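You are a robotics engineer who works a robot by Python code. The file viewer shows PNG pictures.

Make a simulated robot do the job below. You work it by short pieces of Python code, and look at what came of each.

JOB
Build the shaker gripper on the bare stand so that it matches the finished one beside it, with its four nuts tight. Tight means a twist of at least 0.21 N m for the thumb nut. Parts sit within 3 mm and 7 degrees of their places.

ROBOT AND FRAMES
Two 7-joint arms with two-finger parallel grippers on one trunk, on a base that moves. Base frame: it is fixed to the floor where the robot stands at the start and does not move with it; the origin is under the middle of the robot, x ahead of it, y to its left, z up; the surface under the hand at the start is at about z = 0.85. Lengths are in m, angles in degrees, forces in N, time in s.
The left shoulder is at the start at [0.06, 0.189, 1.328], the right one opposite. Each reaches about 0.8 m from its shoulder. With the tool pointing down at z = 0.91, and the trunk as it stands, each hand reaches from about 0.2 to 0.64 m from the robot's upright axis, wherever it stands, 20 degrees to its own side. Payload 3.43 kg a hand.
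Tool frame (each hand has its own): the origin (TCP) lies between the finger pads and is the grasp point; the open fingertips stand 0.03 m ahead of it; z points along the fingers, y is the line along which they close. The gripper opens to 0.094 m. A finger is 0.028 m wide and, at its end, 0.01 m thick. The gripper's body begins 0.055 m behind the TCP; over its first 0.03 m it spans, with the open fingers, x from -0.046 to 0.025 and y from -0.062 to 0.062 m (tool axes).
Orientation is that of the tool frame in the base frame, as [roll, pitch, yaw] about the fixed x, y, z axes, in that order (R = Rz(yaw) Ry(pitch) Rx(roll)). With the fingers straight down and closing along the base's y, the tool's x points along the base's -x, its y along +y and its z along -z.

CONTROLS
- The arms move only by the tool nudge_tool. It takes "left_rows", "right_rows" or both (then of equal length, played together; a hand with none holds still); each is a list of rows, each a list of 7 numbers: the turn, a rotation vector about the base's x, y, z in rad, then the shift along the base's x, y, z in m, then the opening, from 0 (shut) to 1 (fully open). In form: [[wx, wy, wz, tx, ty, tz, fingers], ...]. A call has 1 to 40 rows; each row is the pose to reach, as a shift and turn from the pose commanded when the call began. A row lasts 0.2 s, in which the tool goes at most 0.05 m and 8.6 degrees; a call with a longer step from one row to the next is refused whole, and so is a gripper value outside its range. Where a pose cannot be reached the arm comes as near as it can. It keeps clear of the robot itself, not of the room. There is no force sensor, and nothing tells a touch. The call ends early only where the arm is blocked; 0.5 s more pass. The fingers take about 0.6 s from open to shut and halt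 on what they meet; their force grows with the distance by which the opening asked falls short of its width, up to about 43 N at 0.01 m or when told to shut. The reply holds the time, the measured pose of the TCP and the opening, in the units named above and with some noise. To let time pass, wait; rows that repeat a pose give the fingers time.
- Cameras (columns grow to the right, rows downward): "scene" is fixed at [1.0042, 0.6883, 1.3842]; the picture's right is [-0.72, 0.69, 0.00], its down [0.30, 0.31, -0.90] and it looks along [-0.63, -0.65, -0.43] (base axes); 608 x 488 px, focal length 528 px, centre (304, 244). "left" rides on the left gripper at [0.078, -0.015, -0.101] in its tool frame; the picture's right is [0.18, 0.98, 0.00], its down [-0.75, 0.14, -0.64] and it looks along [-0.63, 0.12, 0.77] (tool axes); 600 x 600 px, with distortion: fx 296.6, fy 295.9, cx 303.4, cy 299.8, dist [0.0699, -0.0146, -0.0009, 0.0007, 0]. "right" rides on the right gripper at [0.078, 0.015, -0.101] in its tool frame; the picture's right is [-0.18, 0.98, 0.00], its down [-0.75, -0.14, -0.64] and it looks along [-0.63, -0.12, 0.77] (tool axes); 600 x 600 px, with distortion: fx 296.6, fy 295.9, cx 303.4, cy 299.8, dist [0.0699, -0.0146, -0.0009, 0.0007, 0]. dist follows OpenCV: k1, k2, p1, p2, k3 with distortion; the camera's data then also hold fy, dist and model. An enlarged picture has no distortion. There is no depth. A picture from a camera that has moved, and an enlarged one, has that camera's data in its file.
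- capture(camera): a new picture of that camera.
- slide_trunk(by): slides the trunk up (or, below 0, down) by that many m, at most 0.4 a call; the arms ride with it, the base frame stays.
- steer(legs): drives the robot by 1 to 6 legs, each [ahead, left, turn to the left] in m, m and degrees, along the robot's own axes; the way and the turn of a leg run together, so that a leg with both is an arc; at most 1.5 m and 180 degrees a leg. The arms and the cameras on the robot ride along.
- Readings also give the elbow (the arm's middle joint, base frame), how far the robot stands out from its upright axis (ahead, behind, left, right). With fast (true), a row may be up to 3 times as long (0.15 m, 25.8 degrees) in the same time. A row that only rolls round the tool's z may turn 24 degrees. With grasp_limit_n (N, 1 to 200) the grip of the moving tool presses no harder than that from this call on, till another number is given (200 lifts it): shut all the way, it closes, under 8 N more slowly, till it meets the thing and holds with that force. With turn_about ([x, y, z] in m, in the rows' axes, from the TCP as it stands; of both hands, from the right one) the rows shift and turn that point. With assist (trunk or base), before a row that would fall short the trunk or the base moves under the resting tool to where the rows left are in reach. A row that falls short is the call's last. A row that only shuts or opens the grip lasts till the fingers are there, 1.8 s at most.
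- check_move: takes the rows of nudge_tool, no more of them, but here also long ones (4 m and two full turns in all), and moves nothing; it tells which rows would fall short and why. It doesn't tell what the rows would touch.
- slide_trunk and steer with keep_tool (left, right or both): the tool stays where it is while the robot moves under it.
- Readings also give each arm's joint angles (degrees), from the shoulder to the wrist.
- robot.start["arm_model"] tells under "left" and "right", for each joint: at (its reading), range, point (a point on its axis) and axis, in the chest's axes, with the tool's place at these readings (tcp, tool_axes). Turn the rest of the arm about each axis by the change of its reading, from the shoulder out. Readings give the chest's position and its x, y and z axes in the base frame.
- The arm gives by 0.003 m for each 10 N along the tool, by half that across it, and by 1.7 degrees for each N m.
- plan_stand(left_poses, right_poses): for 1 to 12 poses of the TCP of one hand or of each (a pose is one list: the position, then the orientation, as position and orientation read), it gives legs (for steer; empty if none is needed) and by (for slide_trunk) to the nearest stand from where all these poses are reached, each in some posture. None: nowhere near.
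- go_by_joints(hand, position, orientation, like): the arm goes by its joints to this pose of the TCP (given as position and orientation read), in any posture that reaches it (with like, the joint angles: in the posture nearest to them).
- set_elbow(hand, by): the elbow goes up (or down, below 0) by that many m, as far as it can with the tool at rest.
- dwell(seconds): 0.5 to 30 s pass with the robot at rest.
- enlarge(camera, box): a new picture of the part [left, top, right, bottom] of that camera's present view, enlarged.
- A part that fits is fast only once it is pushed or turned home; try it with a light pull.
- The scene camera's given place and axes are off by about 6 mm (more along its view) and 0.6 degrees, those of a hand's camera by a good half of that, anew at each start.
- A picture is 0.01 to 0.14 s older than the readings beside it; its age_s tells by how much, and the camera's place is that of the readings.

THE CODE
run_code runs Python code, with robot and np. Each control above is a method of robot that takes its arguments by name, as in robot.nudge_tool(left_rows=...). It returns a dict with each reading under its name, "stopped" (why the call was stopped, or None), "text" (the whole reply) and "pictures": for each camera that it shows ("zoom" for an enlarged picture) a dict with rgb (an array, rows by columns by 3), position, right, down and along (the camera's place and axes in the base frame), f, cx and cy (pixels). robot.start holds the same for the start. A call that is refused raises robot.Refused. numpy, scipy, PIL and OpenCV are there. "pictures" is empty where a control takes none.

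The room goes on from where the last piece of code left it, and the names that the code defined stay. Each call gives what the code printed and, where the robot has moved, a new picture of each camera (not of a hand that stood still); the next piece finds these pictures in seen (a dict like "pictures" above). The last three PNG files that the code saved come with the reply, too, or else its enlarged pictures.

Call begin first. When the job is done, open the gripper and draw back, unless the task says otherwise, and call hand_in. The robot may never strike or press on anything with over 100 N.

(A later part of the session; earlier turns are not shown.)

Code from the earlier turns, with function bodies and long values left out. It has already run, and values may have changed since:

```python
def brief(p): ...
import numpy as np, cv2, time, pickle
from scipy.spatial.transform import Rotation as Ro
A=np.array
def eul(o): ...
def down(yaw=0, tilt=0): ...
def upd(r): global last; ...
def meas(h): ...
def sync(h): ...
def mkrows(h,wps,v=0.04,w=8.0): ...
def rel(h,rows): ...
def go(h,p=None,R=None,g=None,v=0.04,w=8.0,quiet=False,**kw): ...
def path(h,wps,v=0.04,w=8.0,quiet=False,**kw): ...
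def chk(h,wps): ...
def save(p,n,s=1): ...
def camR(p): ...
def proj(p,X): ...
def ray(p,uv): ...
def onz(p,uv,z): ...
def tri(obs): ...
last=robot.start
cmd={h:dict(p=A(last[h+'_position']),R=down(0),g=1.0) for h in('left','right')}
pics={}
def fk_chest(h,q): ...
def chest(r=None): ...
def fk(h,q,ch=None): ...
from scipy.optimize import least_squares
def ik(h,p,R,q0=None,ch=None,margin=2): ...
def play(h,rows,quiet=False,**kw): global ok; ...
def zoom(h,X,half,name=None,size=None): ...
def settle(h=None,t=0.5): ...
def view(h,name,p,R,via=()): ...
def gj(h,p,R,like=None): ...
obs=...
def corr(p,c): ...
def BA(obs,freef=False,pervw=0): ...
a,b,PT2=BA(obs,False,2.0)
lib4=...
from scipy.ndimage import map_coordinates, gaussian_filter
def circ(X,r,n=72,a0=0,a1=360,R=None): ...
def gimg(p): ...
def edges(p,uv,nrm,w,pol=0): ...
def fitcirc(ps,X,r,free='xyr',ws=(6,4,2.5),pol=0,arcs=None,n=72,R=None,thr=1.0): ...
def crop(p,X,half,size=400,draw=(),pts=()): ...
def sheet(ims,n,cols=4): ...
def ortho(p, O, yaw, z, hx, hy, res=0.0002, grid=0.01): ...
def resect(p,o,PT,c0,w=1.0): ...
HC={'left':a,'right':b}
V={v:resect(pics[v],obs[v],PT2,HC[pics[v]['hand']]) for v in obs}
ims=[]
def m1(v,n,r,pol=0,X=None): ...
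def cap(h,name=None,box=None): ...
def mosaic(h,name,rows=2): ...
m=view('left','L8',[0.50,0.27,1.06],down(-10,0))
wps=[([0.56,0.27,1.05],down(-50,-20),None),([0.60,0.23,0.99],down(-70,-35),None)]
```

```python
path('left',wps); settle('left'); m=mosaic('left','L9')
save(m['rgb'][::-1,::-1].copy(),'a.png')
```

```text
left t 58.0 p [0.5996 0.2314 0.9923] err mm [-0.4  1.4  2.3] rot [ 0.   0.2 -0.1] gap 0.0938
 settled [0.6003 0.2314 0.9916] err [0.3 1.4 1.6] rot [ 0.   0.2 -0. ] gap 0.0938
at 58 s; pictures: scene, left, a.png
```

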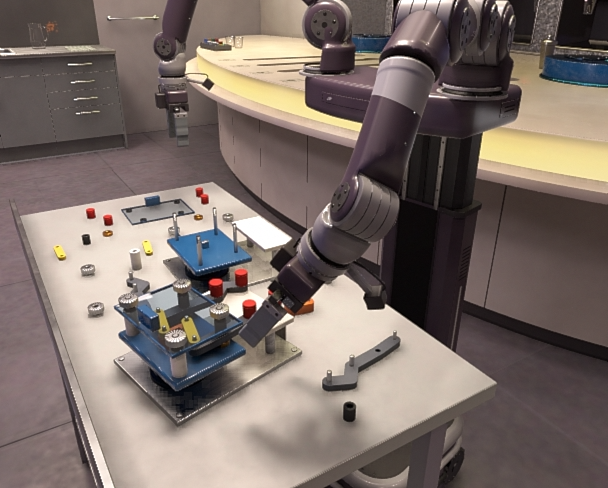

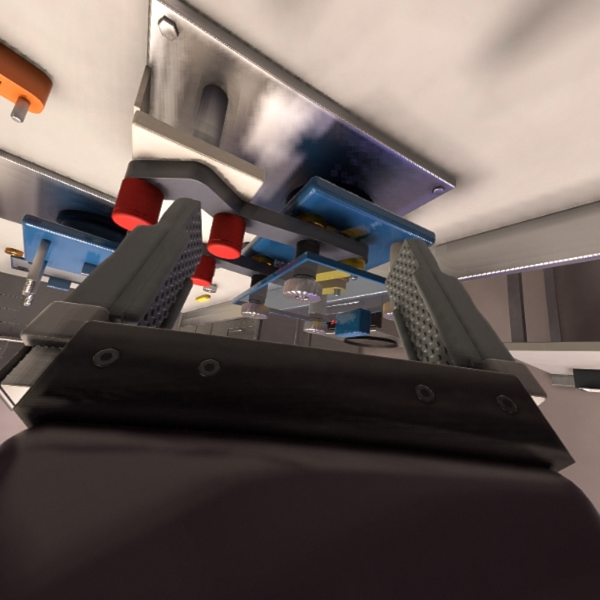

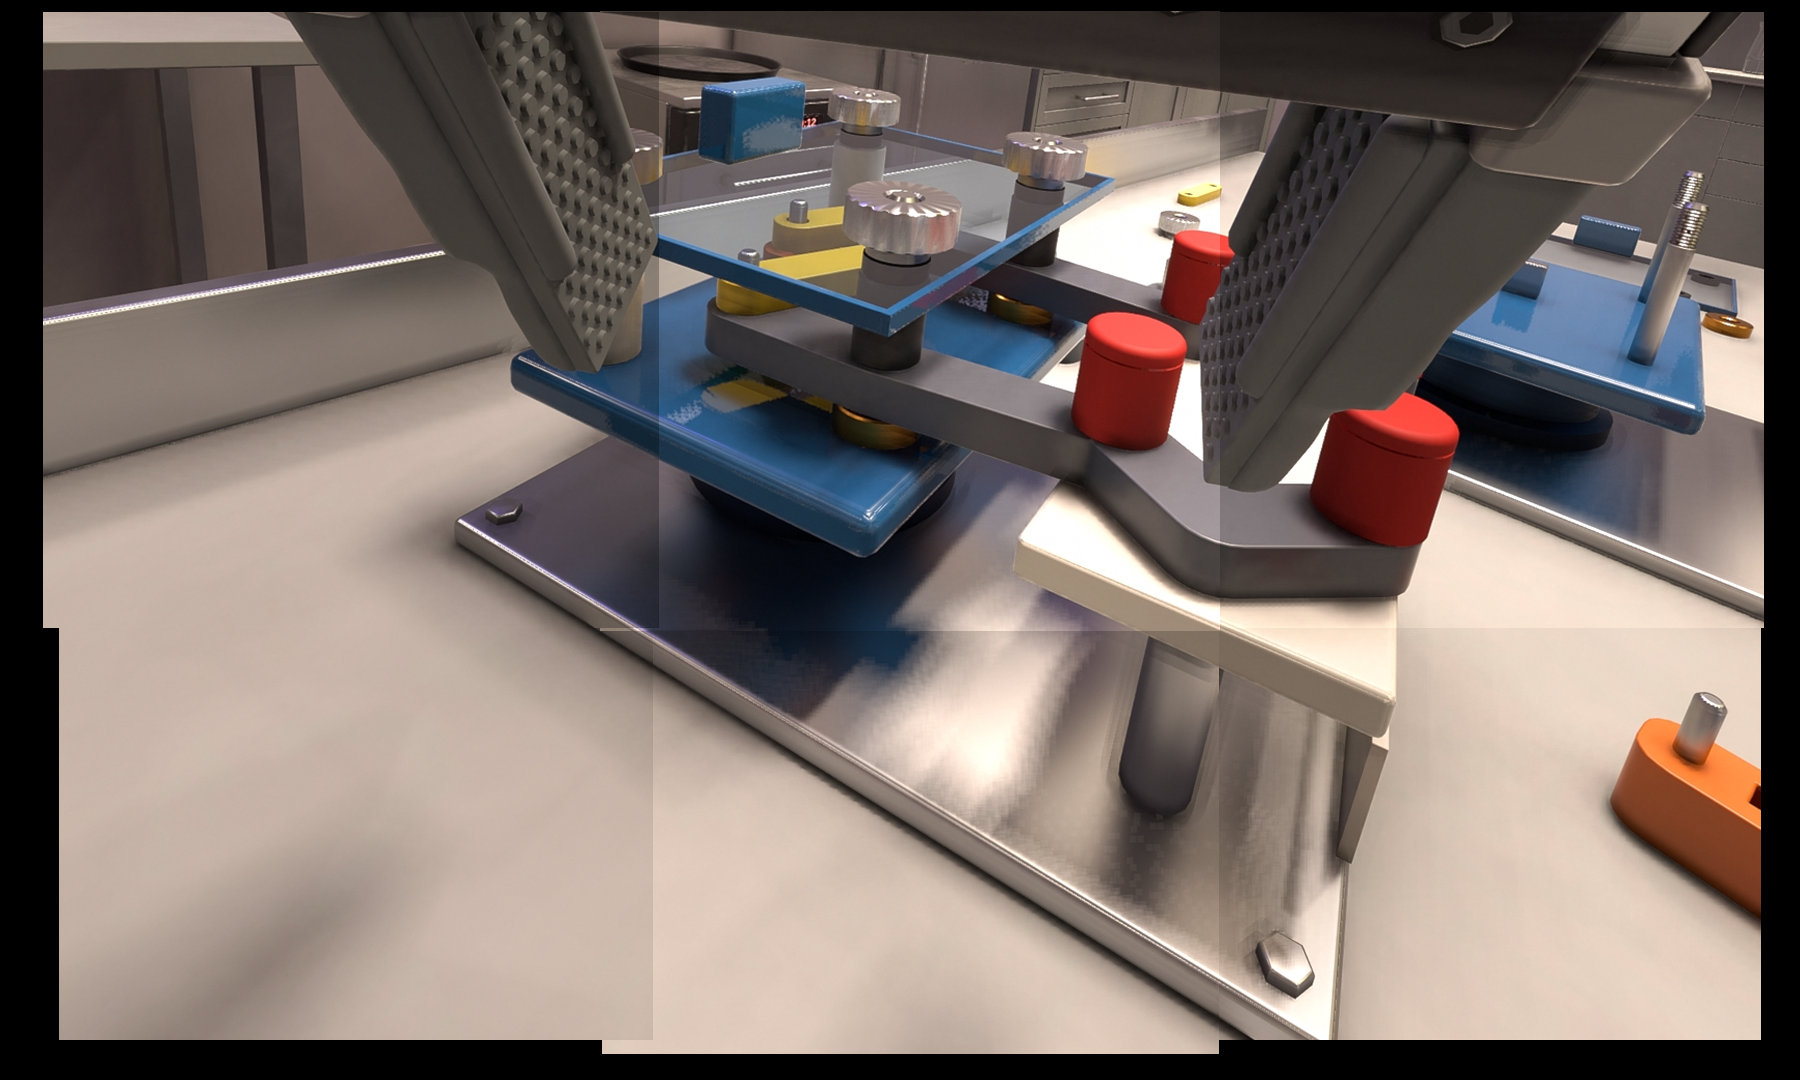

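```python
z=cap('left','L9z',[255,205,375,325]); save(z['rgb'][::-1,::-1].copy(),'a.png',1.7)
v3=V['L3m']
# finished model points in L3m (top view)
fin=dict(nBL=(385,146),nBR=(959,121),nFL=(518,522),nFR=(921,493),pB=(703,278),pF=(722,431),tR=(896,343),tL=(523,366),cR1=(908,729),cR2=(923,906),cL2=(626,936))
for zz in (0.9675,0.969,0.9705):
    Q={n:onz(v3,fin[n],zz) for n in ('nBL','nBR','nFL','nFR')}
    print(zz,np.linalg.norm(Q['nBL']-Q['nBR']),np.linalg.norm(Q['nFL']-Q['nFR']),np.linalg.norm((Q['nBL']+Q['nBR']-Q['nFL']-Q['nFR'])/2))
print(Q)
S={n:PT2[n] for n in('FL','FR','BL','BR')}
print(np.linalg.norm(S['BL']-S['BR']),np.linalg.norm(S['FL']-S['FR']),np.linalg.norm((S['BL']+S['BR']-S['FL']-S['FR'])/2))
def frame(FL,FR,BL,BR):
    O=(FL+FR)/2; d=(FL-FR+BL-BR); return O,np.degrees(np.arctan2(d[1],d[0]))-90
Of,yf=frame(Q['nFL'],Q['nFR'],Q['nBL'],Q['nBR']); Os,ys=frame(S['FL'],S['FR'],S['BL'],S['BR']); print(Of,yf,Os,ys)
def loc(X,O,y): return np.round(Ro.from_euler('z',-y,degrees=True).apply(X-[O[0],O[1],0])*1e3,1)
print('shaft',loc(PT2['shaft'],Os,ys),[loc(S[n],Os,ys) for n in S])
for n in('tail','pin1','pin2'): print(n,np.linalg.norm((PT2[n]-PT2['hole'])[:2]),PT2[n][2]-PT2['hole'][2])
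print(np.linalg.norm(PT2['l1a']-PT2['l1b']))
for zz in (0.938,0.942):
  print(zz,{n:loc(onz(v3,fin[n],zz),Of,yf) for n in('pB','pF','tR','tL')})
for zz in (0.944,0.948):
  print(zz,{n:loc(onz(v3,fin[n],zz),Of,yf) for n in('cR1','cR2','cL2')})
save(ortho(v3,Of,yf,0.932,(-0.13,0.1),(-0.09,0.09)),'b.png')
```

```text
0.9675 0.13267461311149373 0.10070823658950982 0.08234455450881005
0.969 0.13184920628032504 0.10008170175751385 0.0818322654113925
0.9705 0.1310237994491563 0.0994551669255179 0.08131997631397479
{'nBL': array([0.7224, 0.1679, 0.9705]), 'nBR': array([0.721 , 0.0369, 0.9705]), 'nFL': array([0.641 , 0.1532, 0.9705]), 'nFR': array([0.6398, 0.0538, 0.9705])}
0.1321763982840397 0.10021843093358292 0.08218231514789986
[0.6404 0.1035 0.9705] -0.6278109809007049 [ 0.4246 -0.1253  0.9692] -12.678661473901514
shaft [ 45.    0.2 921.9] [array([  0. ,  50.1, 969.1]), array([ -0. , -50.1, 969.3]), array([ 82.2,  66.2, 968.4]), array([ 82.2, -66. , 969.4])]
tail 0.04505849455075511 0.015737673971476518
pin1 0.059336275090196254 0.017811002815928845
pin2 0.11124560933278606 0.018063927634865196
0.05359678327595067
0.938 {'pB': array([ 65.5,   0.3, 938. ]), 'pF': array([ 27.2,   0.1, 938. ]), 'tR': array([ 46.7, -50.5, 938. ]), 'tL': array([ 46.6,  50.9, 938. ])}
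0.942 {'pB': array([ 63.7,   0. , 942. ]), 'pF': array([ 26. ,  -0.2, 942. ]), 'tR': array([ 45.2, -50. , 942. ]), 'tL': array([ 45.1,  49.9, 942. ])}
0.944 {'cR1': array([-58.7, -43.9, 944. ]), 'cR2': array([-112.2,  -43.8,  944. ]), 'cL2': array([-111.6,   45.6,  944. ])}
0.948 {'cR1': array([-58.6, -43.5, 948. ]), 'cR2': array([-111.3,  -43.5,  948. ]), 'cL2': array([-110.7,   44.6,  948. ])}
at 58 s; pictures: a.png, b.png
```

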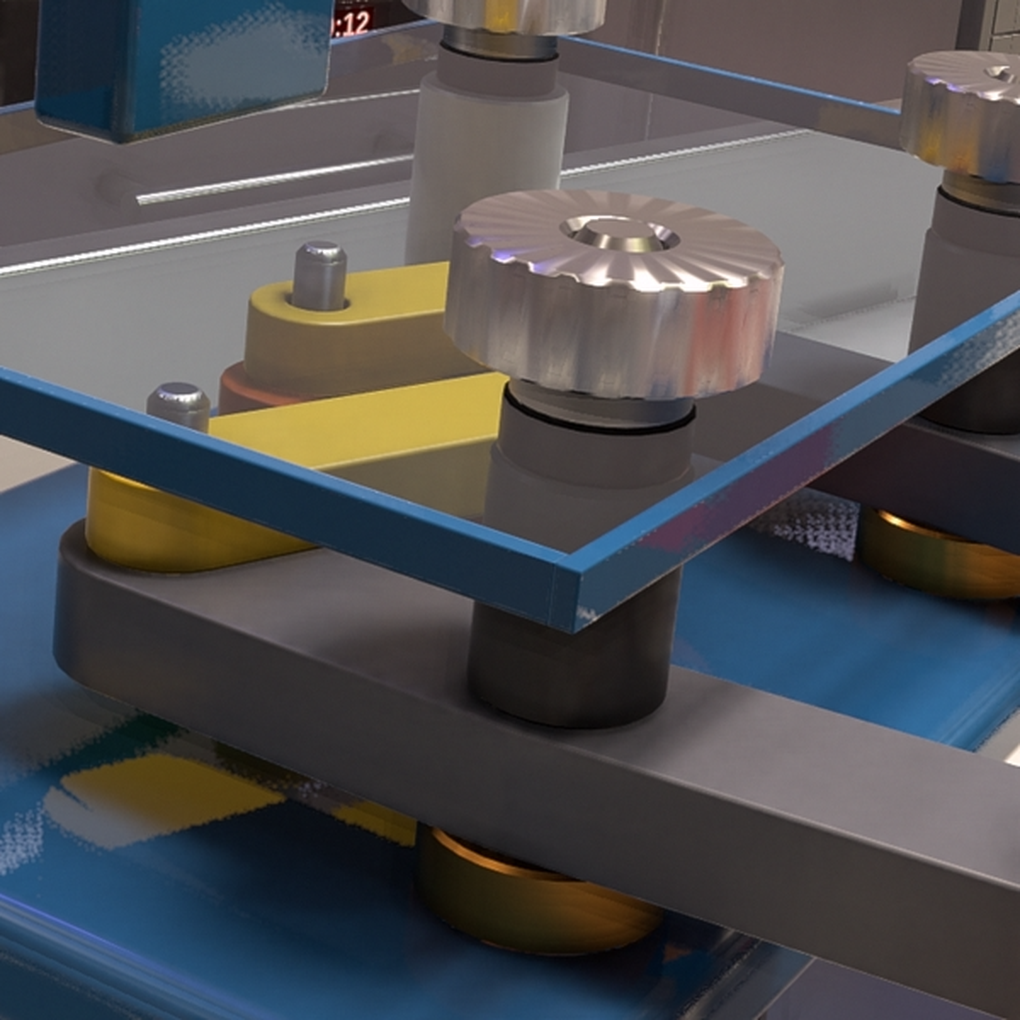

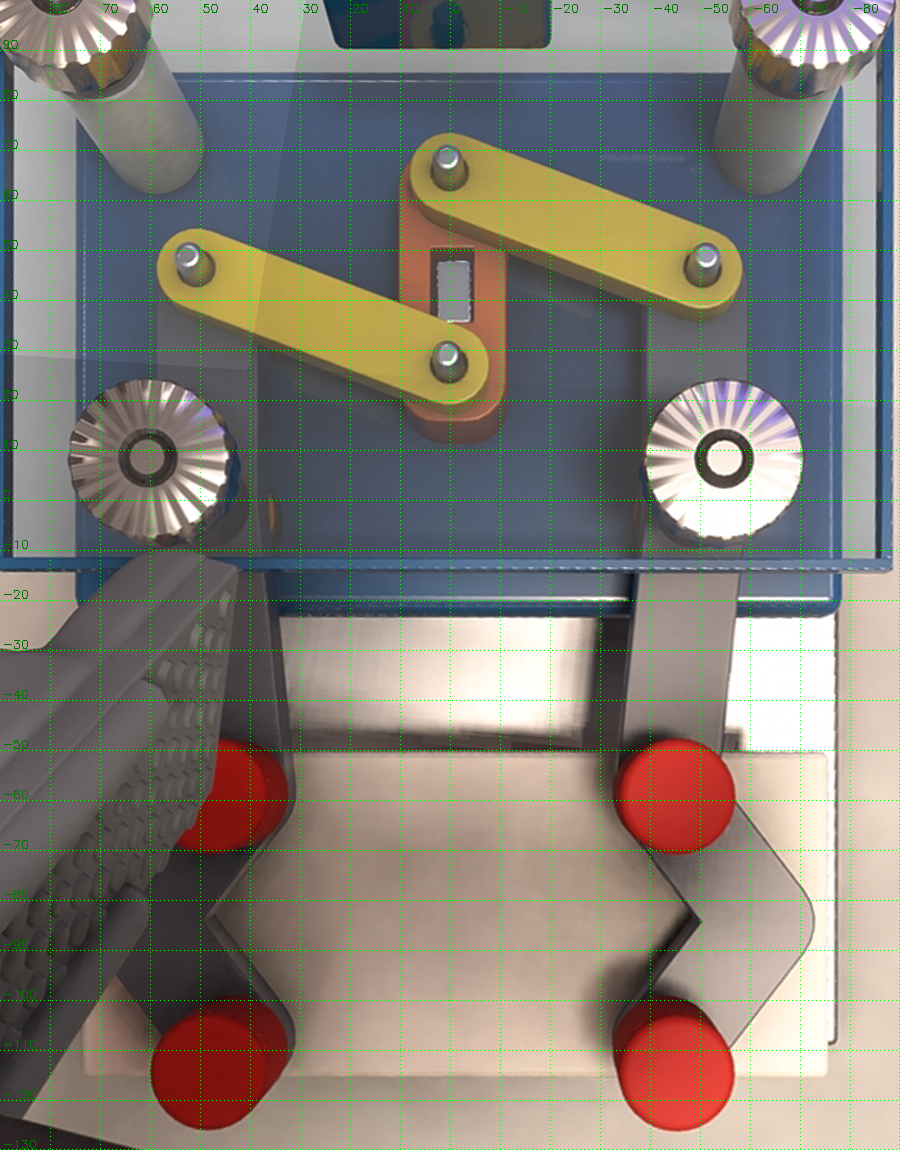

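```python
path('left',[([0.56,0.27,1.07],down(-50,-15),None),([0.45,0.2,1.10],down(0,0),None)],quiet=True)
m=view('left','L10',[0.27,0.03,1.06],down(-150,0),via=[([0.38,0.12,1.10],down(-70,0))])
if m: save(m,'a.png',0.7)
print(last['left_joint angles'],last['stands out'])
```

```text
settled [0.2703 0.0298 1.0613] err [ 0.3 -0.2  1.3] rot [-0.1 -0.1  0. ] gap 0.0938
[-37.1, 30.9, 17.9, 130.7, -6.4, 0.3, -106.5] [0.355, 0.23, 0.279, 0.563]
at 66 s; pictures: scene, left, a.png
```

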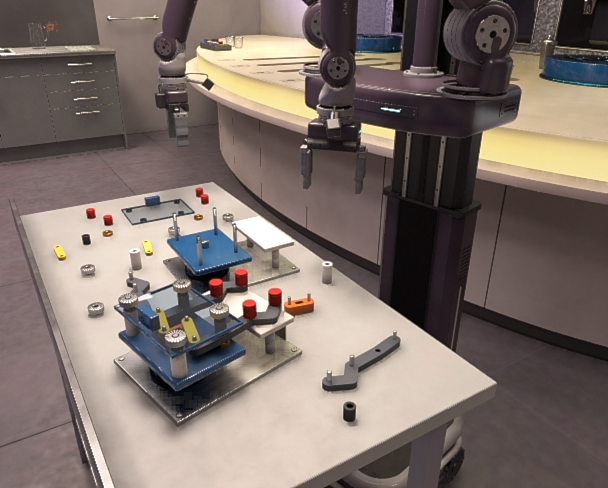

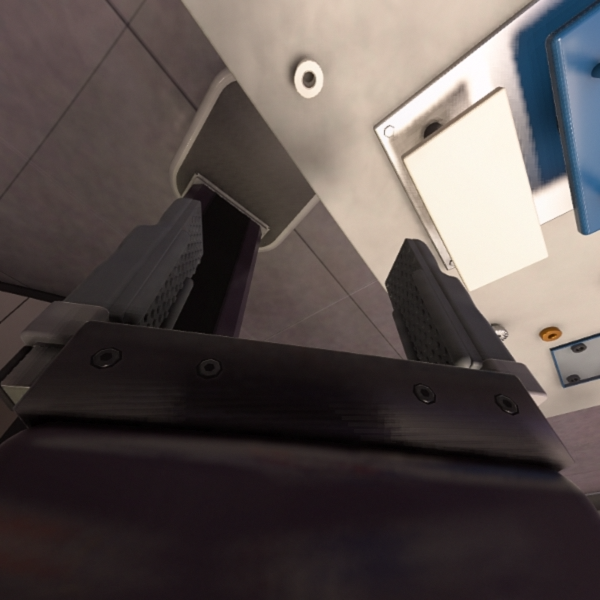

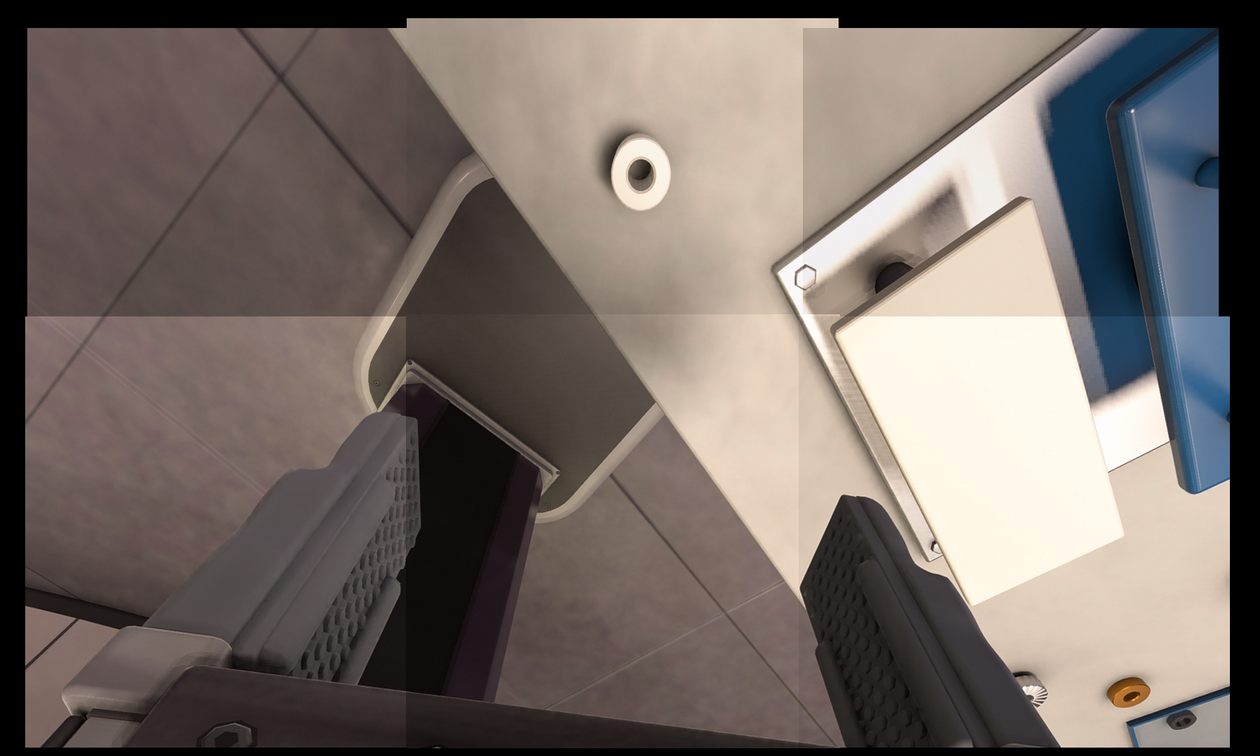

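```python
q=corr(pics['L10m'],HC['left']); print('ws2',onz(q,(641/.7,173/.7),0.888)); print('edge',onz(q,(390/.7,30/.7),.85),onz(q,(800/.7,600/.7),.85)); print([onz(q,(409/.7,362/.7),z) for z in(0.2,0.3)],[onz(q,(558/.7,474/.7),z) for z in(0.2,0.3)])
wps=[([0.34,0.10,1.12],down(-100,0),None),([0.36,0.22,1.15],down(0,0),None)]
print(chk('left',wps)); path('left',wps); go('right',[0.33,-0.42,1.15],down(0,0))
r=upd(robot.steer(legs=[[0.11,0,0]])); print(r['text'])
r=upd(robot.slide_trunk(by=-0.05)); settle(); sync('left'); sync('right'); print(last['text'])
```

```text
ws2 [0.3124 0.0632 0.888 ]
edge [0.2831 0.1565 0.85  ] [ 0.2131 -0.1574  0.85  ]
[array([-0.1159,  0.1329,  0.2   ]), array([-0.0699,  0.1273,  0.3   ])] [array([-0.1171, -0.1424,  0.2   ]), array([-0.0709, -0.1193,  0.3   ])]
every row is in reach
left t 70.6 p [0.3599 0.2205 1.1509] err mm [-0.1  0.5  0.9] rot [ 0.   0.1 -0. ] gap 0.0938
right t 71.8 p [ 0.3306 -0.4171  1.152 ] err mm [0.6 2.9 2. ] rot [-0.1 -0.1 -0.5] gap 0.0939
time: 73.6
left_position: [0.4687, 0.2229, 1.1505]
left_orientation: [179.9, -0.1, 179.9]
left_finger_gap: 0.0938
left_joint angles: [6.2, 19.9, 9.9, 127.4, 0.1, 22.9, -6.5]
left_elbow: [0.3314, 0.2059, 1.5928]
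right_position: [0.4392, -0.4178, 1.1519]
right_orientation: [-179.9, 0.1, -179.9]
right_finger_gap: 0.0939
right_joint angles: [40.4, 18.2, 22.7, 107.4, -0.2, 31.4, -40.4]
right_elbow: [0.3062, -0.3048, 1.5689]
trunk travel left (down, up): [-0.894, 0.096]
robot x, y, heading: [0.1093, -0.0001, 0.2]
stands out: [0.406, 0.232, 0.283, 0.48]
chest position: [0.1121, -0.0003, 1.3219]
chest axes: [[1.0, 0.0018, -0.0012], [-0.0018, 1.0, 0.0005], [0.0012, -0.0005, 1.0]]
time: 75.4
left_position: [0.469, 0.2217, 1.1]
left_orientation: [179.9, -0.1, 179.9]
left_finger_gap: 0.0938
left_joint angles: [6.3, 19.9, 10.1, 127.1, 0.1, 23.0, -6.5]
left_elbow: [0.3324, 0.2069, 1.5428]
right_position: [0.4402, -0.4174, 1.1012]
right_orientation: [-179.9, 0.1, -179.9]
right_finger_gap: 0.0939
right_joint angles: [40.3, 18.4, 22.6, 107.4, -0.2, 31.4, -40.2]
right_elbow: [0.3073, -0.3039, 1.5188]
trunk travel left (down, up): [-0.844, 0.146]
robot x, y, heading: [0.1091, -0.0001, 0.2]
stands out: [0.406, 0.232, 0.283, 0.48]
chest position: [0.1123, -0.0013, 1.2719]
chest axes: [[1.0, 0.0018, -0.0012], [-0.0018, 1.0, 0.0005], [0.0012, -0.0005, 1.0]]
at 75 s; pictures: scene, right, left
```

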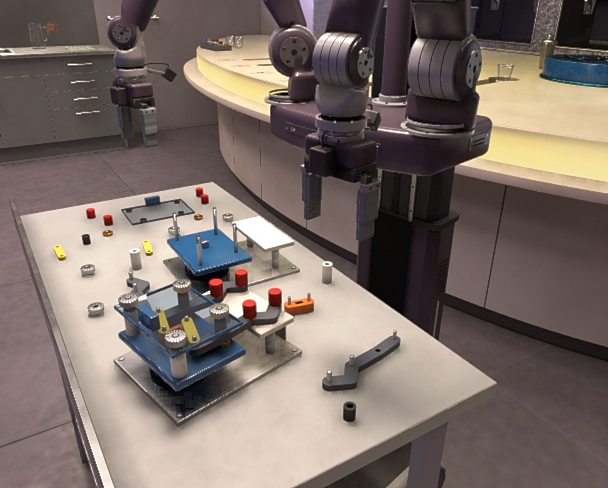

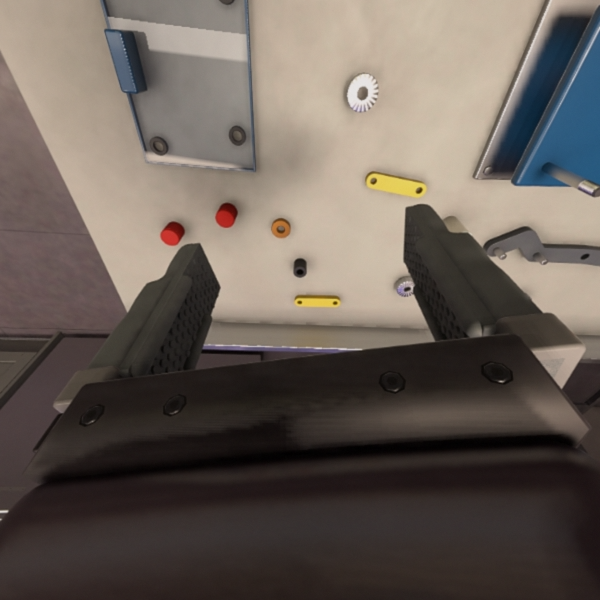

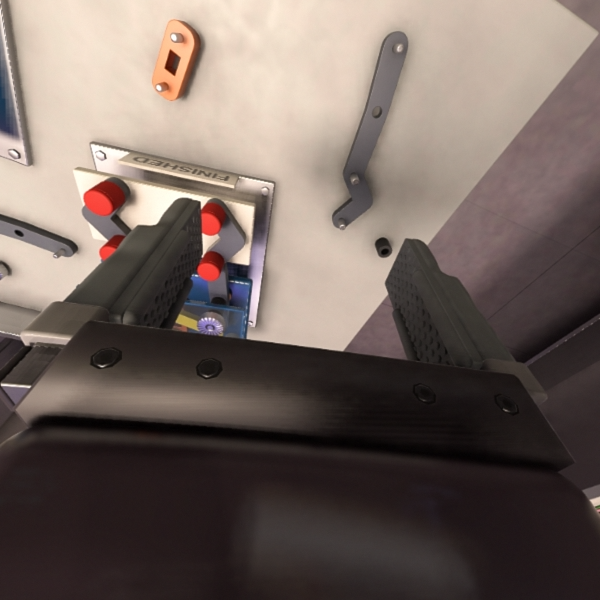

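```python
for h in('left','right'):
    go(h,g=0.3,quiet=True); settle(h); mosaic(h,h+'_g3')
def toolcam(p,c=None):
    q=corr(p,HC[p['hand']] if c is None else c); P,R=p['tcp']; Ri=R.inv()
    q['position']=Ri.apply(q['position']-P)
    for k in('right','down','along'): q[k]=Ri.apply(q[k])
    return q
ims=[]
for h,vs in(('left',('L8m','left_g3m')),('right',('R6m','right_g3m'))):
    print(h,brief(toolcam(pics[vs[1]],np.zeros(6)))['position'],toolcam(pics[vs[1]])['position'])
    for v,g in zip(vs,(0.0938,last[h+'_finger_gap'])):
        q=toolcam(pics[v])
        for s in(-1,1):
            ims.append(crop(q,[0,s*g/2,0.03],0.02,450,[A([[x,s*g/2,0.03] for x in np.arange(-0.014,0.0141,0.002)])]))
sheet(ims,'a.png'); save(pics['right_g3m'],'b.png',0.7)
```

```text
settled [0.4703 0.2215 1.0997] err [ 1.3 -0.2 -0.3] rot [0.  0.2 0. ] gap 0.0279
 settled [ 0.44   -0.4173  1.1012] err [-0.2  0.1  0. ] rot [-0.1  0.2  0.2] gap 0.0287
left [ 0.0799 -0.0149 -0.0999] [ 0.0748 -0.0134 -0.0958]
right [ 0.0773  0.0143 -0.1007] [ 0.0738  0.0138 -0.0959]
at 78 s; pictures: scene, right, left, a.png, b.png
```

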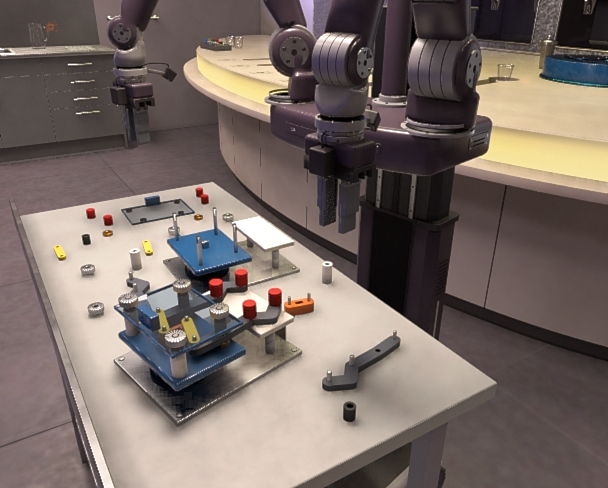

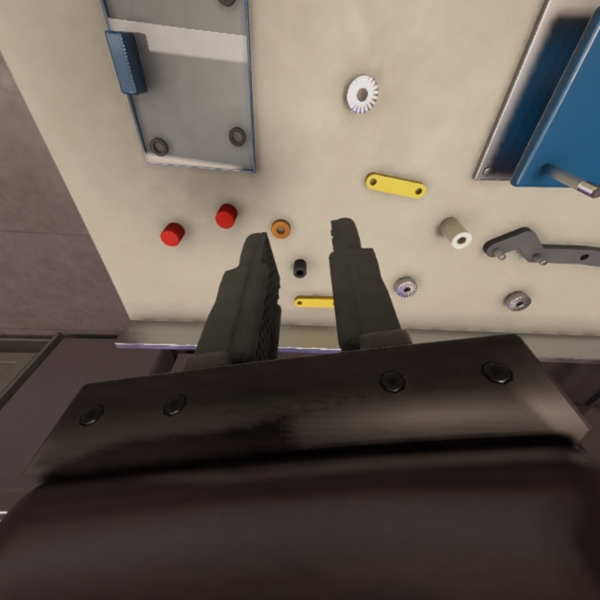

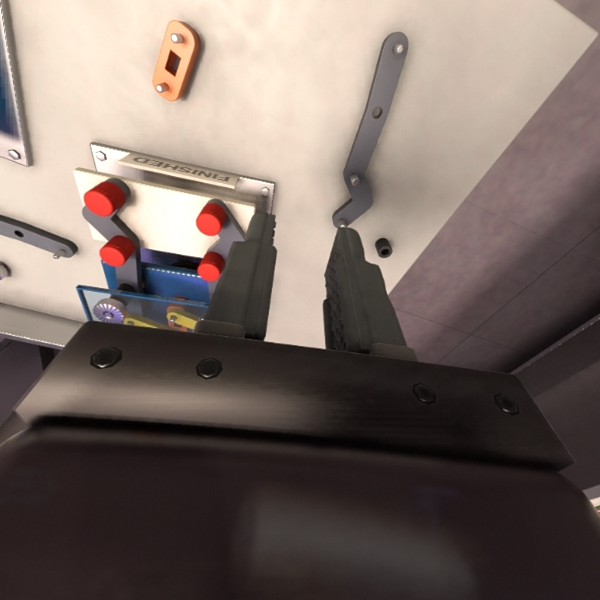

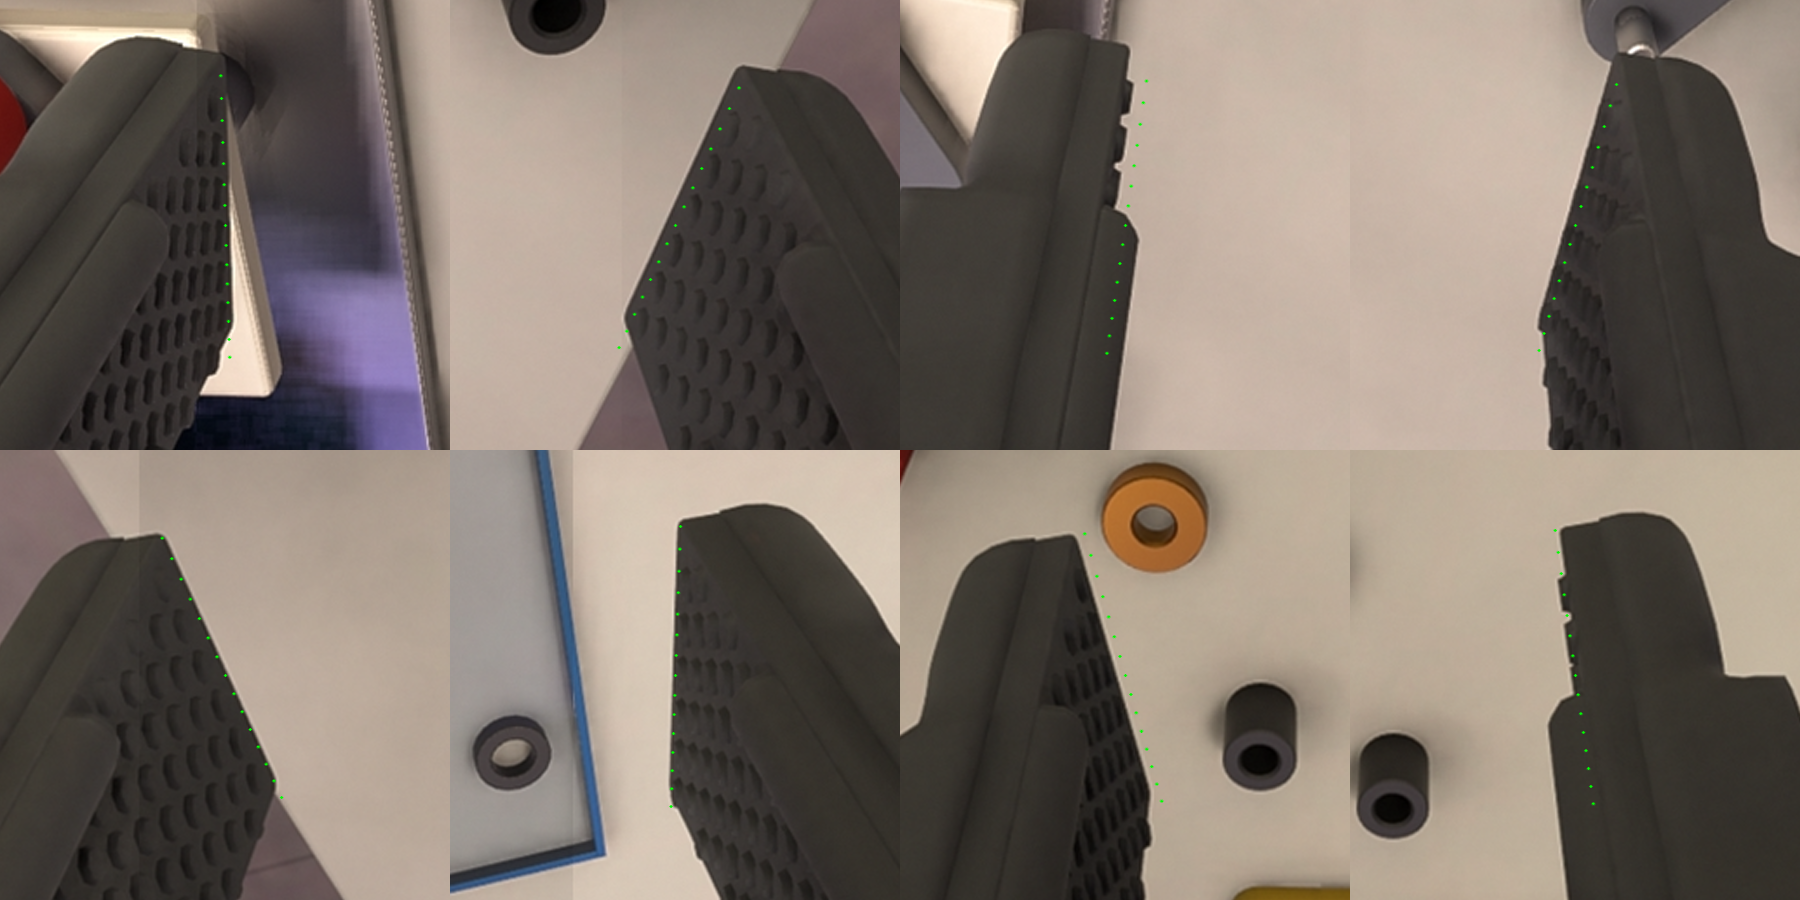

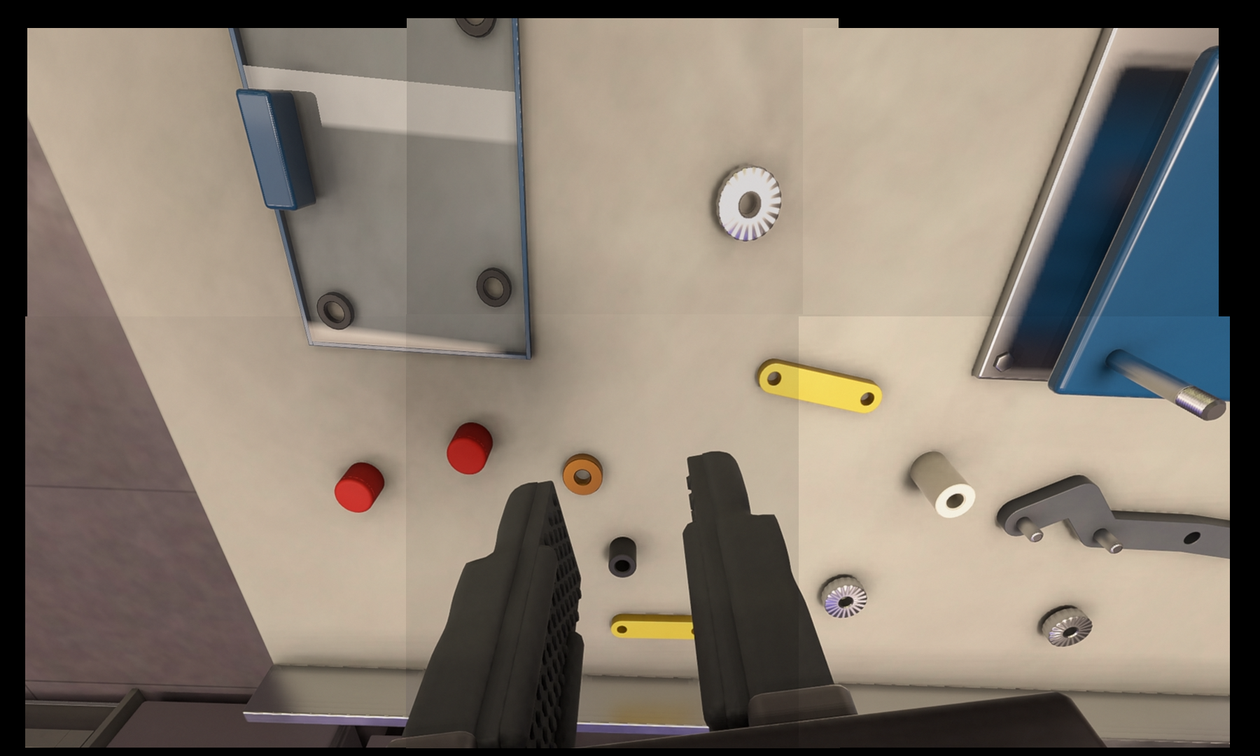

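```python
for v in list(obs)+['L8m','L9m','L10m','left_g3m','right_g3m']:
    q=toolcam(pics[v],np.zeros(6)); print(v,q['position']*1e3,q['along'],q['right'])
NOM={}
for h in('left','right'):
    qs=[toolcam(pics[v],np.zeros(6)) for v in obs if pics[v]['hand']==h]
    NOM[h]=(A([0.078,-0.015 if h=='left' else 0.015,-0.101]),Ro.from_matrix([camR(q) for q in qs]).mean().as_matrix())
def fromtcp(p):
    q=dict(p); P,R=p['tcp']; t,M=NOM[p['hand']]; q['position']=P+R.apply(t); M=R.as_matrix()@M
    q['right'],q['down'],q['along']=M[:,0],M[:,1],M[:,2]; return q
raw=dict(pics)
for v in obs: pics[v]=fromtcp(raw[v])
a2,b2,PT3=BA(obs)
for v in obs: pics[v]=raw[v]
```

```text
L3m [ 76.3385 -15.8604 -99.8738] [-0.6316  0.1194  0.766 ] [ 0.182   0.9833 -0.0031]
L4m [  77.5212  -15.8558 -101.0299] [-0.6302  0.1188  0.7673] [ 0.184   0.9829 -0.0011]
L5m [  76.6482  -12.2771 -101.0897] [-0.6298  0.119   0.7675] [0.1859 0.9826 0.0001]
L6m [  79.3374  -13.6733 -100.2857] [-0.6303  0.1175  0.7674] [0.1835 0.983  0.0002]
L7m [ 77.507  -15.5282 -98.2245] [-0.6317  0.118   0.7662] [0.1849 0.9827 0.0011]
R1m [ 76.4982  14.1284 -98.9337] [-0.6313 -0.1207  0.7661] [-0.1855  0.9826  0.0019]
R2m [  79.0972   13.6851 -100.6382] [-0.6319 -0.1188  0.7659] [-0.185   0.9827 -0.0003]
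R3m [  78.3398   13.2479 -100.8889] [-0.6292 -0.1172  0.7684] [-0.1833  0.9831 -0.0001]
R4m [ 78.105   14.4649 -98.7491] [-0.6322 -0.1179  0.7658] [-0.184   0.9829 -0.0006]
R5m [  77.9319   15.1084 -100.4205] [-0.6289 -0.1177  0.7685] [-0.1829  0.9831  0.0009]
R6m [ 77.2094  14.3078 -98.8507] [-0.6333 -0.1191  0.7647] [-0.1842  0.9829  0.0005]
L8m [ 78.4914 -14.5821 -98.8747] [-0.6307  0.1209  0.7665] [ 0.1853  0.9827 -0.0025]
L9m [  80.0133  -14.849  -101.8559] [-0.6311  0.1188  0.7666] [0.1852 0.9827 0.0001]
L10m [ 77.0259 -16.4387 -99.7288] [-0.6303  0.1178  0.7673] [0.1844 0.9828 0.0006]
left_g3m [ 79.898  -14.8642 -99.9091] [-0.6312  0.1161  0.7669] [0.1839 0.9829 0.0025]
right_g3m [  77.3004   14.2525 -100.7156] [-0.6311 -0.1193  0.7664] [-0.1859  0.9826 -0.0001]
L3m 1.33 {'l1a': (0.3, 2.0), 'BL': (-3.9, -0.8), 'nut1': (-1.1, 1.5)}
L4m 0.82 {'shaft': (1.9, -0.9), 'nut3': (2.0, -0.6)}
L5m 2.82 {'BL': (-2.0, 5.4), 'shaft': (-1.9, 1.2), 'pin2': (-6.3, -1.9), 'pin1': (-2.3, 1.8), 'hole': (-2.4, 4.0), 'tail': (-1.8, 5.4)}
L6m 4.75 {'FR': (-0.2, -9.6), 'FL': (1.1, -13.7), 'BR': (-0.4, -6.3), 'shaft': (0.5, -6.0), 'ws1': (0.0, -2.9), 'pin2': (0.5, -2.5), 'pin1': (0.5, -2.8), 'hole': (0.9, -1.9), 'nut3': (0.3, -4.6)}
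L7m 1.84 {'FL': (0.5, 2.0), 'BL': (-6.6, 1.5), 'shaft': (0.5, 2.9), 'tail': (-3.8, 0.2)}
R1m 2.69 {'FR': (4.6, 3.8), 'FL': (0.6, 2.0), 'BR': (3.6, 1.9), 'shaft': (2.0, 3.4), 'ws1': (2.6, 1.5), 'pin2': (2.3, 1.4), 'nut3': (4.9, 2.1), 'l1a': (3.4, 1.3), 'nut2': (2.6, 1.5), 'nut1': (1.2, 1.8), 'cFa': (5.1, 0.7)}
R2m 0.73 {'BL': (0.5, 2.0), 'pin1': (0.0, -1.9)}
R3m 2.68 {'FR': (-6.5, -0.7), 'BR': (-5.1, 0.3), 'shaft': (-5.9, -0.6), 'l1a': (-2.7, -1.0), 'l1b': (-2.6, -1.4), 'nut3': (-2.6, -0.5), 'wa2': (-2.6, -2.2)}
R4m 0.51 {}
R5m 1.25 {'cFb': (-1.2, -2.1), 'cFa': (-2.2, -1.7), 'l1a': (-1.3, -1.4), 'red2': (-1.2, -3.1)}
R6m 2.65 {'cFb': (0.6, 6.3), 'cFa': (0.1, 4.5), 'nut3': (-0.2, 5.8), 'l1b': (0.2, 3.3), 'l1a': (-0.6, 4.1), 'wa2': (-0.4, 4.7), 'nut2': (0.3, 2.7)}
[ 1.5374  3.29    5.2587 -0.3109 -2.7267 -2.7442 -0.1776 -0.1505  5.0434  0.9043 -2.579  -3.4966  0.      0.    ]
at 78 s; pictures: none, as the robot has not moved
```

```python
for i in range(4):
    settle(); p=cap('right'); print(p['position'],p['along'],last['right_position'],toolcam(p,np.zeros(6))['position']*1e3)
p0=cmd['right']['p'].copy()
for d in([0.01,0,0],[0.02,0,0],[0.02,0,-0.02],[0.02,0,-0.04],[0.02,0.02,-0.04],[0,0,0]):
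    go('right',p0+d,quiet=True); settle(); p=cap('right'); F=fk('right',last['right_joint angles'])[0]
    print(d,'meas-cmd',(meas('right')[0]-cmd['right']['p'])*1e3,'fk-meas',(F-meas('right')[0])*1e3,'cam',toolcam(p,np.zeros(6))['position']*1e3,last['chest position'])
```

```text
[ 0.3628 -0.4031  1.202 ] [ 0.6304 -0.1187 -0.767 ] [0.44, -0.4173, 1.1012] [  77.3004   14.2525 -100.7156]
[ 0.3628 -0.4031  1.202 ] [ 0.6304 -0.1187 -0.7671] [0.44, -0.4173, 1.1012] [  77.3004   14.2525 -100.7156]
[ 0.3628 -0.4031  1.202 ] [ 0.6304 -0.1187 -0.7671] [0.44, -0.4173, 1.1012] [  77.3004   14.2525 -100.7156]
[ 0.3628 -0.4031  1.202 ] [ 0.6305 -0.1187 -0.767 ] [0.44, -0.4173, 1.1012] [  77.3004   14.2525 -100.7156]
[0.01, 0, 0] meas-cmd [0.6 0.9 0.6] fk-meas [-0.8653  0.1458  1.3567] cam [  77.2053   13.3517 -100.8126] [0.1114, -0.0011, 1.2722]
[0.02, 0, 0] meas-cmd [0.  0.6 0.6] fk-meas [-1.5737  0.7004  1.1419] cam [ 76.699   14.2522 -99.9166] [0.1114, -0.0012, 1.2722]
[0.02, 0, -0.02] meas-cmd [-0.2 -0.1  1.1] fk-meas [-1.6998  0.9866  0.5851] cam [ 76.8943  14.7574 -98.7181] [0.1115, -0.0012, 1.2722]
[0.02, 0, -0.04] meas-cmd [ 0.5  0.2 -0.6] fk-meas [-1.5928  0.0966  1.6849] cam [  77.302    13.8536 -100.4142] [0.1115, -0.0012, 1.2722]
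[0.02, 0.02, -0.04] meas-cmd [-2.   0.   0.2] fk-meas [-0.4717  1.1596  1.2784] cam [  76.4237   14.4169 -100.1177] [0.1113, -0.001, 1.2722]
[0, 0, 0] meas-cmd [ 1.   0.6 -0.5] fk-meas [-2.7723  0.7731  2.7141] cam [ 78.2241  14.3617 -99.7507] [0.1107, -0.0009, 1.2731]
at 87 s; pictures: scene
```

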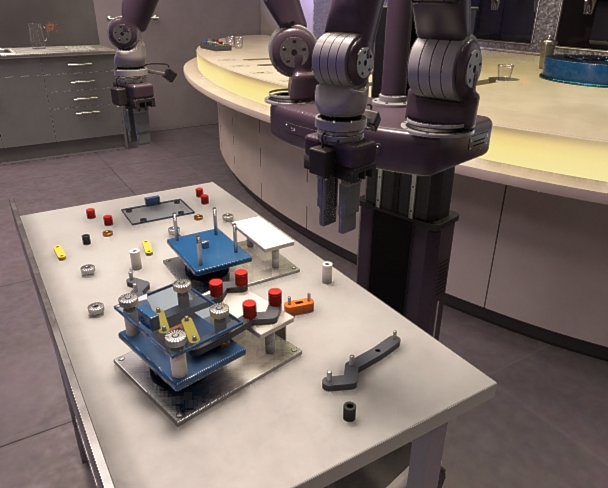

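```python
CM={'R1m':([0.42,-0.17,1.06],down(-10,0)),'R2m':([0.46,-0.16,1.07],down(90,0)),'R3m':([0.47,-0.20,1.07],down(-90,5)),'R4m':([0.45,-0.36,1.08],down(-140,15)),'R5m':([0.40,-0.50,1.08],down(-20,0)),'R6m':([0.29,-0.50,1.06],down(-20,0)),
'L5m':([0.46,-0.10,1.06],down(75,0)),'L6m':([0.42,-0.16,1.06],down(-20,0)),'L7m':([0.44,-0.14,1.08],down(-100,10))}
for v in CM: pics[v]=fromtcp({**raw[v],'tcp':(A(CM[v][0]),CM[v][1])})
a3,b3,PT4=BA({v:obs[v] for v in CM if v[0]=='R'})
a4,b4,PT5=BA({v:obs[v] for v in CM if v[0]=='L'})
for v in obs: pics[v]=raw[v]
for n in PT4: print(n,PT4[n],PT5.get(n))
```

```text
R1m 2.53 {'FR': (4.2, 2.3), 'BR': (4.5, -1.0), 'ws1': (0.8, -3.1), 'pin2': (3.7, 0.3), 'pin1': (2.0, 0.9), 'nut3': (3.5, 2.6), 'l1a': (1.8, -0.6), 'nut2': (3.9, -2.3), 'nut1': (2.5, 1.2), 'cFa': (2.8, 4.6)}
R2m 4.44 {'BR': (-0.5, -2.2), 'FL': (0.5, -2.3), 'shaft': (-1.0, -5.8), 'ws1': (-0.2, -15.4), 'pin2': (3.2, -0.7), 'pin1': (3.8, -1.7)}
R3m 1.16 {'l1a': (-1.9, 2.2), 'wa2': (1.1, 2.4)}
R4m 2.11 {'BR': (-3.2, 0.6), 'FR': (0.1, 2.9), 'shaft': (-1.0, 1.8), 'l1a': (-5.9, -0.4), 'l1b': (-4.3, -1.2), 'nut3': (-2.7, -0.0), 'cFa': (-3.5, 0.6)}
R5m 0.94 {'wa1': (-0.5, 2.1), 'nut2': (1.9, 2.3)}
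R6m 1.2 {'cFb': (-0.1, 2.6), 'nut3': (-2.8, 0.0), 'l1b': (-2.0, -0.4), 'l1a': (-2.6, 0.5)}
[  0.       0.       0.       0.       0.       0.       1.1822   3.9667  -3.3916 -11.7507  -6.9203  -0.8643   0.       0.    ]
L5m 0.61 {'BL': (-2.1, 0.3)}
L6m 0.69 {'hole': (-2.1, 0.1)}
L7m 0.62 {}
[ 0.8399 -1.3898  8.3831 -8.3465  3.0124 -8.5001  0.      0.      0.      0.      0.      0.     -0.      0.    ]
FR [ 0.4139 -0.1763  0.9783] [ 0.4142 -0.1756  0.9652]
FL [ 0.436  -0.0775  0.9781] [ 0.4357 -0.0766  0.965 ]
BR [ 0.4915 -0.2106  0.9787] [ 0.4911 -0.2084  0.9672]
shaft [ 0.4698 -0.1376  0.9307] [ 0.469  -0.1359  0.9188]
ws1 [ 0.5641 -0.263   0.898 ] None
pin2 [ 0.6037 -0.2036  0.8919] [ 0.6037 -0.2002  0.8784]
pin1 [ 0.6204 -0.1552  0.8924] [ 0.6222 -0.1523  0.8758]
nut3 [ 0.4093 -0.361   0.8741] None
l1a [ 0.5104 -0.3026  0.868 ] None
nut2 [ 0.6468 -0.3096  0.8751] None
nut1 [ 0.6992 -0.1543  0.8797] None
cFa [ 0.422  -0.4859  0.8658] None
l1b [ 0.4905 -0.3518  0.8684] None
wa2 [ 0.3127 -0.4009  0.8682] None
wa1 [ 0.5281 -0.4659  0.87  ] None
cFb [ 0.3264 -0.4624  0.8656] None
red2 [ 0.509  -0.596   0.8851] None
cBb [ 0.2917 -0.538   0.8618] None
cBa [ 0.4196 -0.5694  0.8639] None
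red1 [ 0.4965 -0.5229  0.8859] None
at 87 s; pictures: none, as the robot has not moved
```

```python
def uncrop(p,X,half,size,xy):
    uv=proj(p,[X])[0]; d=np.dot(A(X)-p['position'],p['along']); s=size/(2*half/d*p['f']); return uv+(A(xy,float)-size/2)/s
FO=[]
for v,g,s,e,xy in [('L8m',.0938,-1,1,(222,53)),('L8m',.0938,-1,-1,(232,322)),('L8m',.0938,1,1,(292,67)),('L8m',.0938,1,-1,(175,317)),
 ('left_g3m',.0279,-1,1,(229,45)),('left_g3m',.0279,1,1,(270,55)),('left_g3m',.0279,1,-1,(188,323)),
 ('R6m',.0938,-1,1,(163,85)),('R6m',.0938,-1,-1,(277,333)),('R6m',.0938,1,1,(230,72)),('R6m',.0938,1,-1,(221,353)),
 ('right_g3m',.0287,-1,1,(176,86)),('right_g3m',.0287,-1,-1,(251,350)),('right_g3m',.0287,1,1,(211,79))]:
    FO.append((pics[v]['hand'],g,s,e,uncrop(toolcam(pics[v]),[0,s*g/2,0.03],0.02,450,xy)))
def toolpose(p):
    """mean of the two noisy sources"""
    P,R=p['tcp']; t,M=NOM[p['hand']]; R2=Ro.from_matrix(camR(p)@M.T); Rm=Ro.concatenate([R,R2]).mean()
    return (P+p['position']-Rm.apply(t))/2,Rm
def mkcam(p,P,R,he):
    q={k:p[k] for k in p if k in('rgb','f','cx','cy','fy','dist','hand','_g')}; t,M=he; q['position']=P+R.apply(t); M=R.as_matrix()@M
    q['right'],q['down'],q['along']=M[:,0],M[:,1],M[:,2]; q['P']=P; q['R']=R; return q
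cnt={}
for v in obs:
    for n in obs[v]: cnt[n]=cnt.get(n,0)+1
obs['L5m'].pop('pin2',None)
names=[n for n in cnt if cnt[n]>1]; views=list(obs); TP={v:toolpose(pics[v]) for v in views}; nv=6*len(views)
def HEx(x,h):
    k=0 if h=='left' else 6; return (NOM[h][0]+x[k:k+3]/1e3, NOM[h][1]@Ro.from_rotvec(x[k+3:k+6]/1e3).as_matrix())
def f(x,show=False):
    res=[]; X=x[16+nv:].reshape(-1,3)/1e3
    for j,v in enumerate(views):
        d=x[16+6*j:22+6*j]/1e3; q=mkcam(pics[v],TP[v][0]+d[:3],Ro.from_rotvec(d[3:])*TP[v][1],HEx(x,pics[v]['hand']))
        ns=[n for n in obs[v] if n in names]; e=proj(q,X[[names.index(n) for n in ns]])-A([obs[v][n] for n in ns]); res.append(e.ravel()/0.5)
        if show: print(v,np.round(np.sqrt((e**2).mean()),2),np.round(d*1e3,1)); V[v]=q
    for h,g,s,e,uv in FO:
        q=mkcam(pics['R6m'],np.zeros(3),Ro.identity(),HEx(x,h)); r=proj(q,[[e*(0.014+x[12]/1e3)+x[15]/1e3,s*(g/2+x[13]/1e3),0.03+x[14]/1e3]])[0]-uv; res.append(r/1.5)
        if show: print(h,g,s,e,np.round(r,1))
    res.append(x[16:16+nv]/np.tile([.6,.6,.6,1.3,1.3,1.3],len(views))); res.append(x[:12]/A([3,3,3,6,6,6]*2)); res.append(x[12:16]/[1,1,0.7,0.3])
    return np.concatenate(res)
s=least_squares(f,np.r_[np.zeros(16+nv),A([PT2[n] for n in names]).ravel()*1e3],loss='soft_l1',f_scale=2); f(s.x,True); print(s.x[:16])
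HE={h:HEx(s.x,h) for h in('left','right')}; PT=dict(zip(names,s.x[16+nv:].reshape(-1,3)/1e3))
for n in PT: print(n,PT[n])
```

```text
L3m 0.62 [ 0.4  0.2 -1.  -0.7 -0.2 -1.7]
L4m 0.49 [-0.3 -0.4 -0.1  1.3 -0.4  0.3]
L5m 0.62 [ 1.  -0.5  1.2  0.2 -0.6 -0.4]
L6m 0.28 [-1.2 -0.4 -0.3  0.3  0.1 -0.4]
L7m 0.72 [ 0.1 -0.6 -0.4 -0.1 -0.5  1.9]
R1m 0.28 [ 0.2  1.3 -0.2  0.1 -0.5 -0.1]
R2m 0.35 [-0.5  0.2 -0.   0.8  1.1  0. ]
R3m 0.34 [-0.8  0.6  0.3  0.9 -0.5 -0.6]
R4m 0.38 [ 0.2  0.5  0.9 -0.1  0.1  0.5]
R5m 0.27 [-0.2 -0.5 -0.4 -0.5  0.6 -1.3]
R6m 0.4 [ 1.2 -0.2  0.4 -0.7  0.4  1. ]
left 0.0938 -1 1 [0.2 0.1]
left 0.0938 -1 -1 [-0.6  4.4]
left 0.0938 1 1 [-0.  -0.5]
left 0.0938 1 -1 [-0.1  2.5]
left 0.0279 -1 1 [0.4 0.2]
left 0.0279 1 1 [-0.6 -1.4]
left 0.0279 1 -1 [ 2.3 -2.9]
right 0.0938 -1 1 [ 0.4 -0.3]
right 0.0938 -1 -1 [1.1 2.2]
right 0.0938 1 1 [-0.6  0.9]
right 0.0938 1 -1 [-0.6 -3.9]
right 0.0287 -1 1 [-0.8  0. ]
right 0.0287 -1 -1 [-0.3 -1.1]
right 0.0287 1 1 [0.9 0.7]
[-4.9203  2.0975  2.6657 -3.2094  0.0926 -4.3033 -3.5101 -1.0004  3.7802  1.7149 -0.5378 -3.5967 -0.1593  0.8921 -0.1687  0.1275]
tail [ 0.6507 -0.052   0.8758]
hole [ 0.636  -0.0945  0.86  ]
pin1 [ 0.6225 -0.1523  0.8779]
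pin2 [ 0.6052 -0.2015  0.8779]
ws1 [ 0.5636 -0.2586  0.8898]
l1a [ 0.5113 -0.2996  0.8569]
BL [ 0.5189 -0.0792  0.9705]
nut1 [ 0.7025 -0.151   0.8634]
BR [ 0.4901 -0.208   0.9714]
FL [ 0.4354 -0.0768  0.9711]
FR [ 0.4135 -0.1745  0.9713]
shaft [ 0.4684 -0.1354  0.924 ]
l1b [ 0.4912 -0.3493  0.857 ]
wa1 [ 0.5299 -0.4642  0.8554]
nut3 [ 0.4098 -0.3585  0.863 ]
wa2 [ 0.3125 -0.399   0.8557]
nut4 [ 0.2629 -0.3363  0.8622]
cFa [ 0.4233 -0.485   0.8511]
cFb [ 0.3257 -0.461   0.8525]
cr1 [0.4481 0.0983 0.8809]
nut2 [ 0.6482 -0.3072  0.8631]
red2 [ 0.5113 -0.5969  0.8695]
cBb [ 0.2907 -0.5374  0.85  ]
cBa [ 0.4203 -0.5695  0.8493]
red1 [ 0.4989 -0.5228  0.8706]
at 87 s; pictures: none, as the robot has not moved
```

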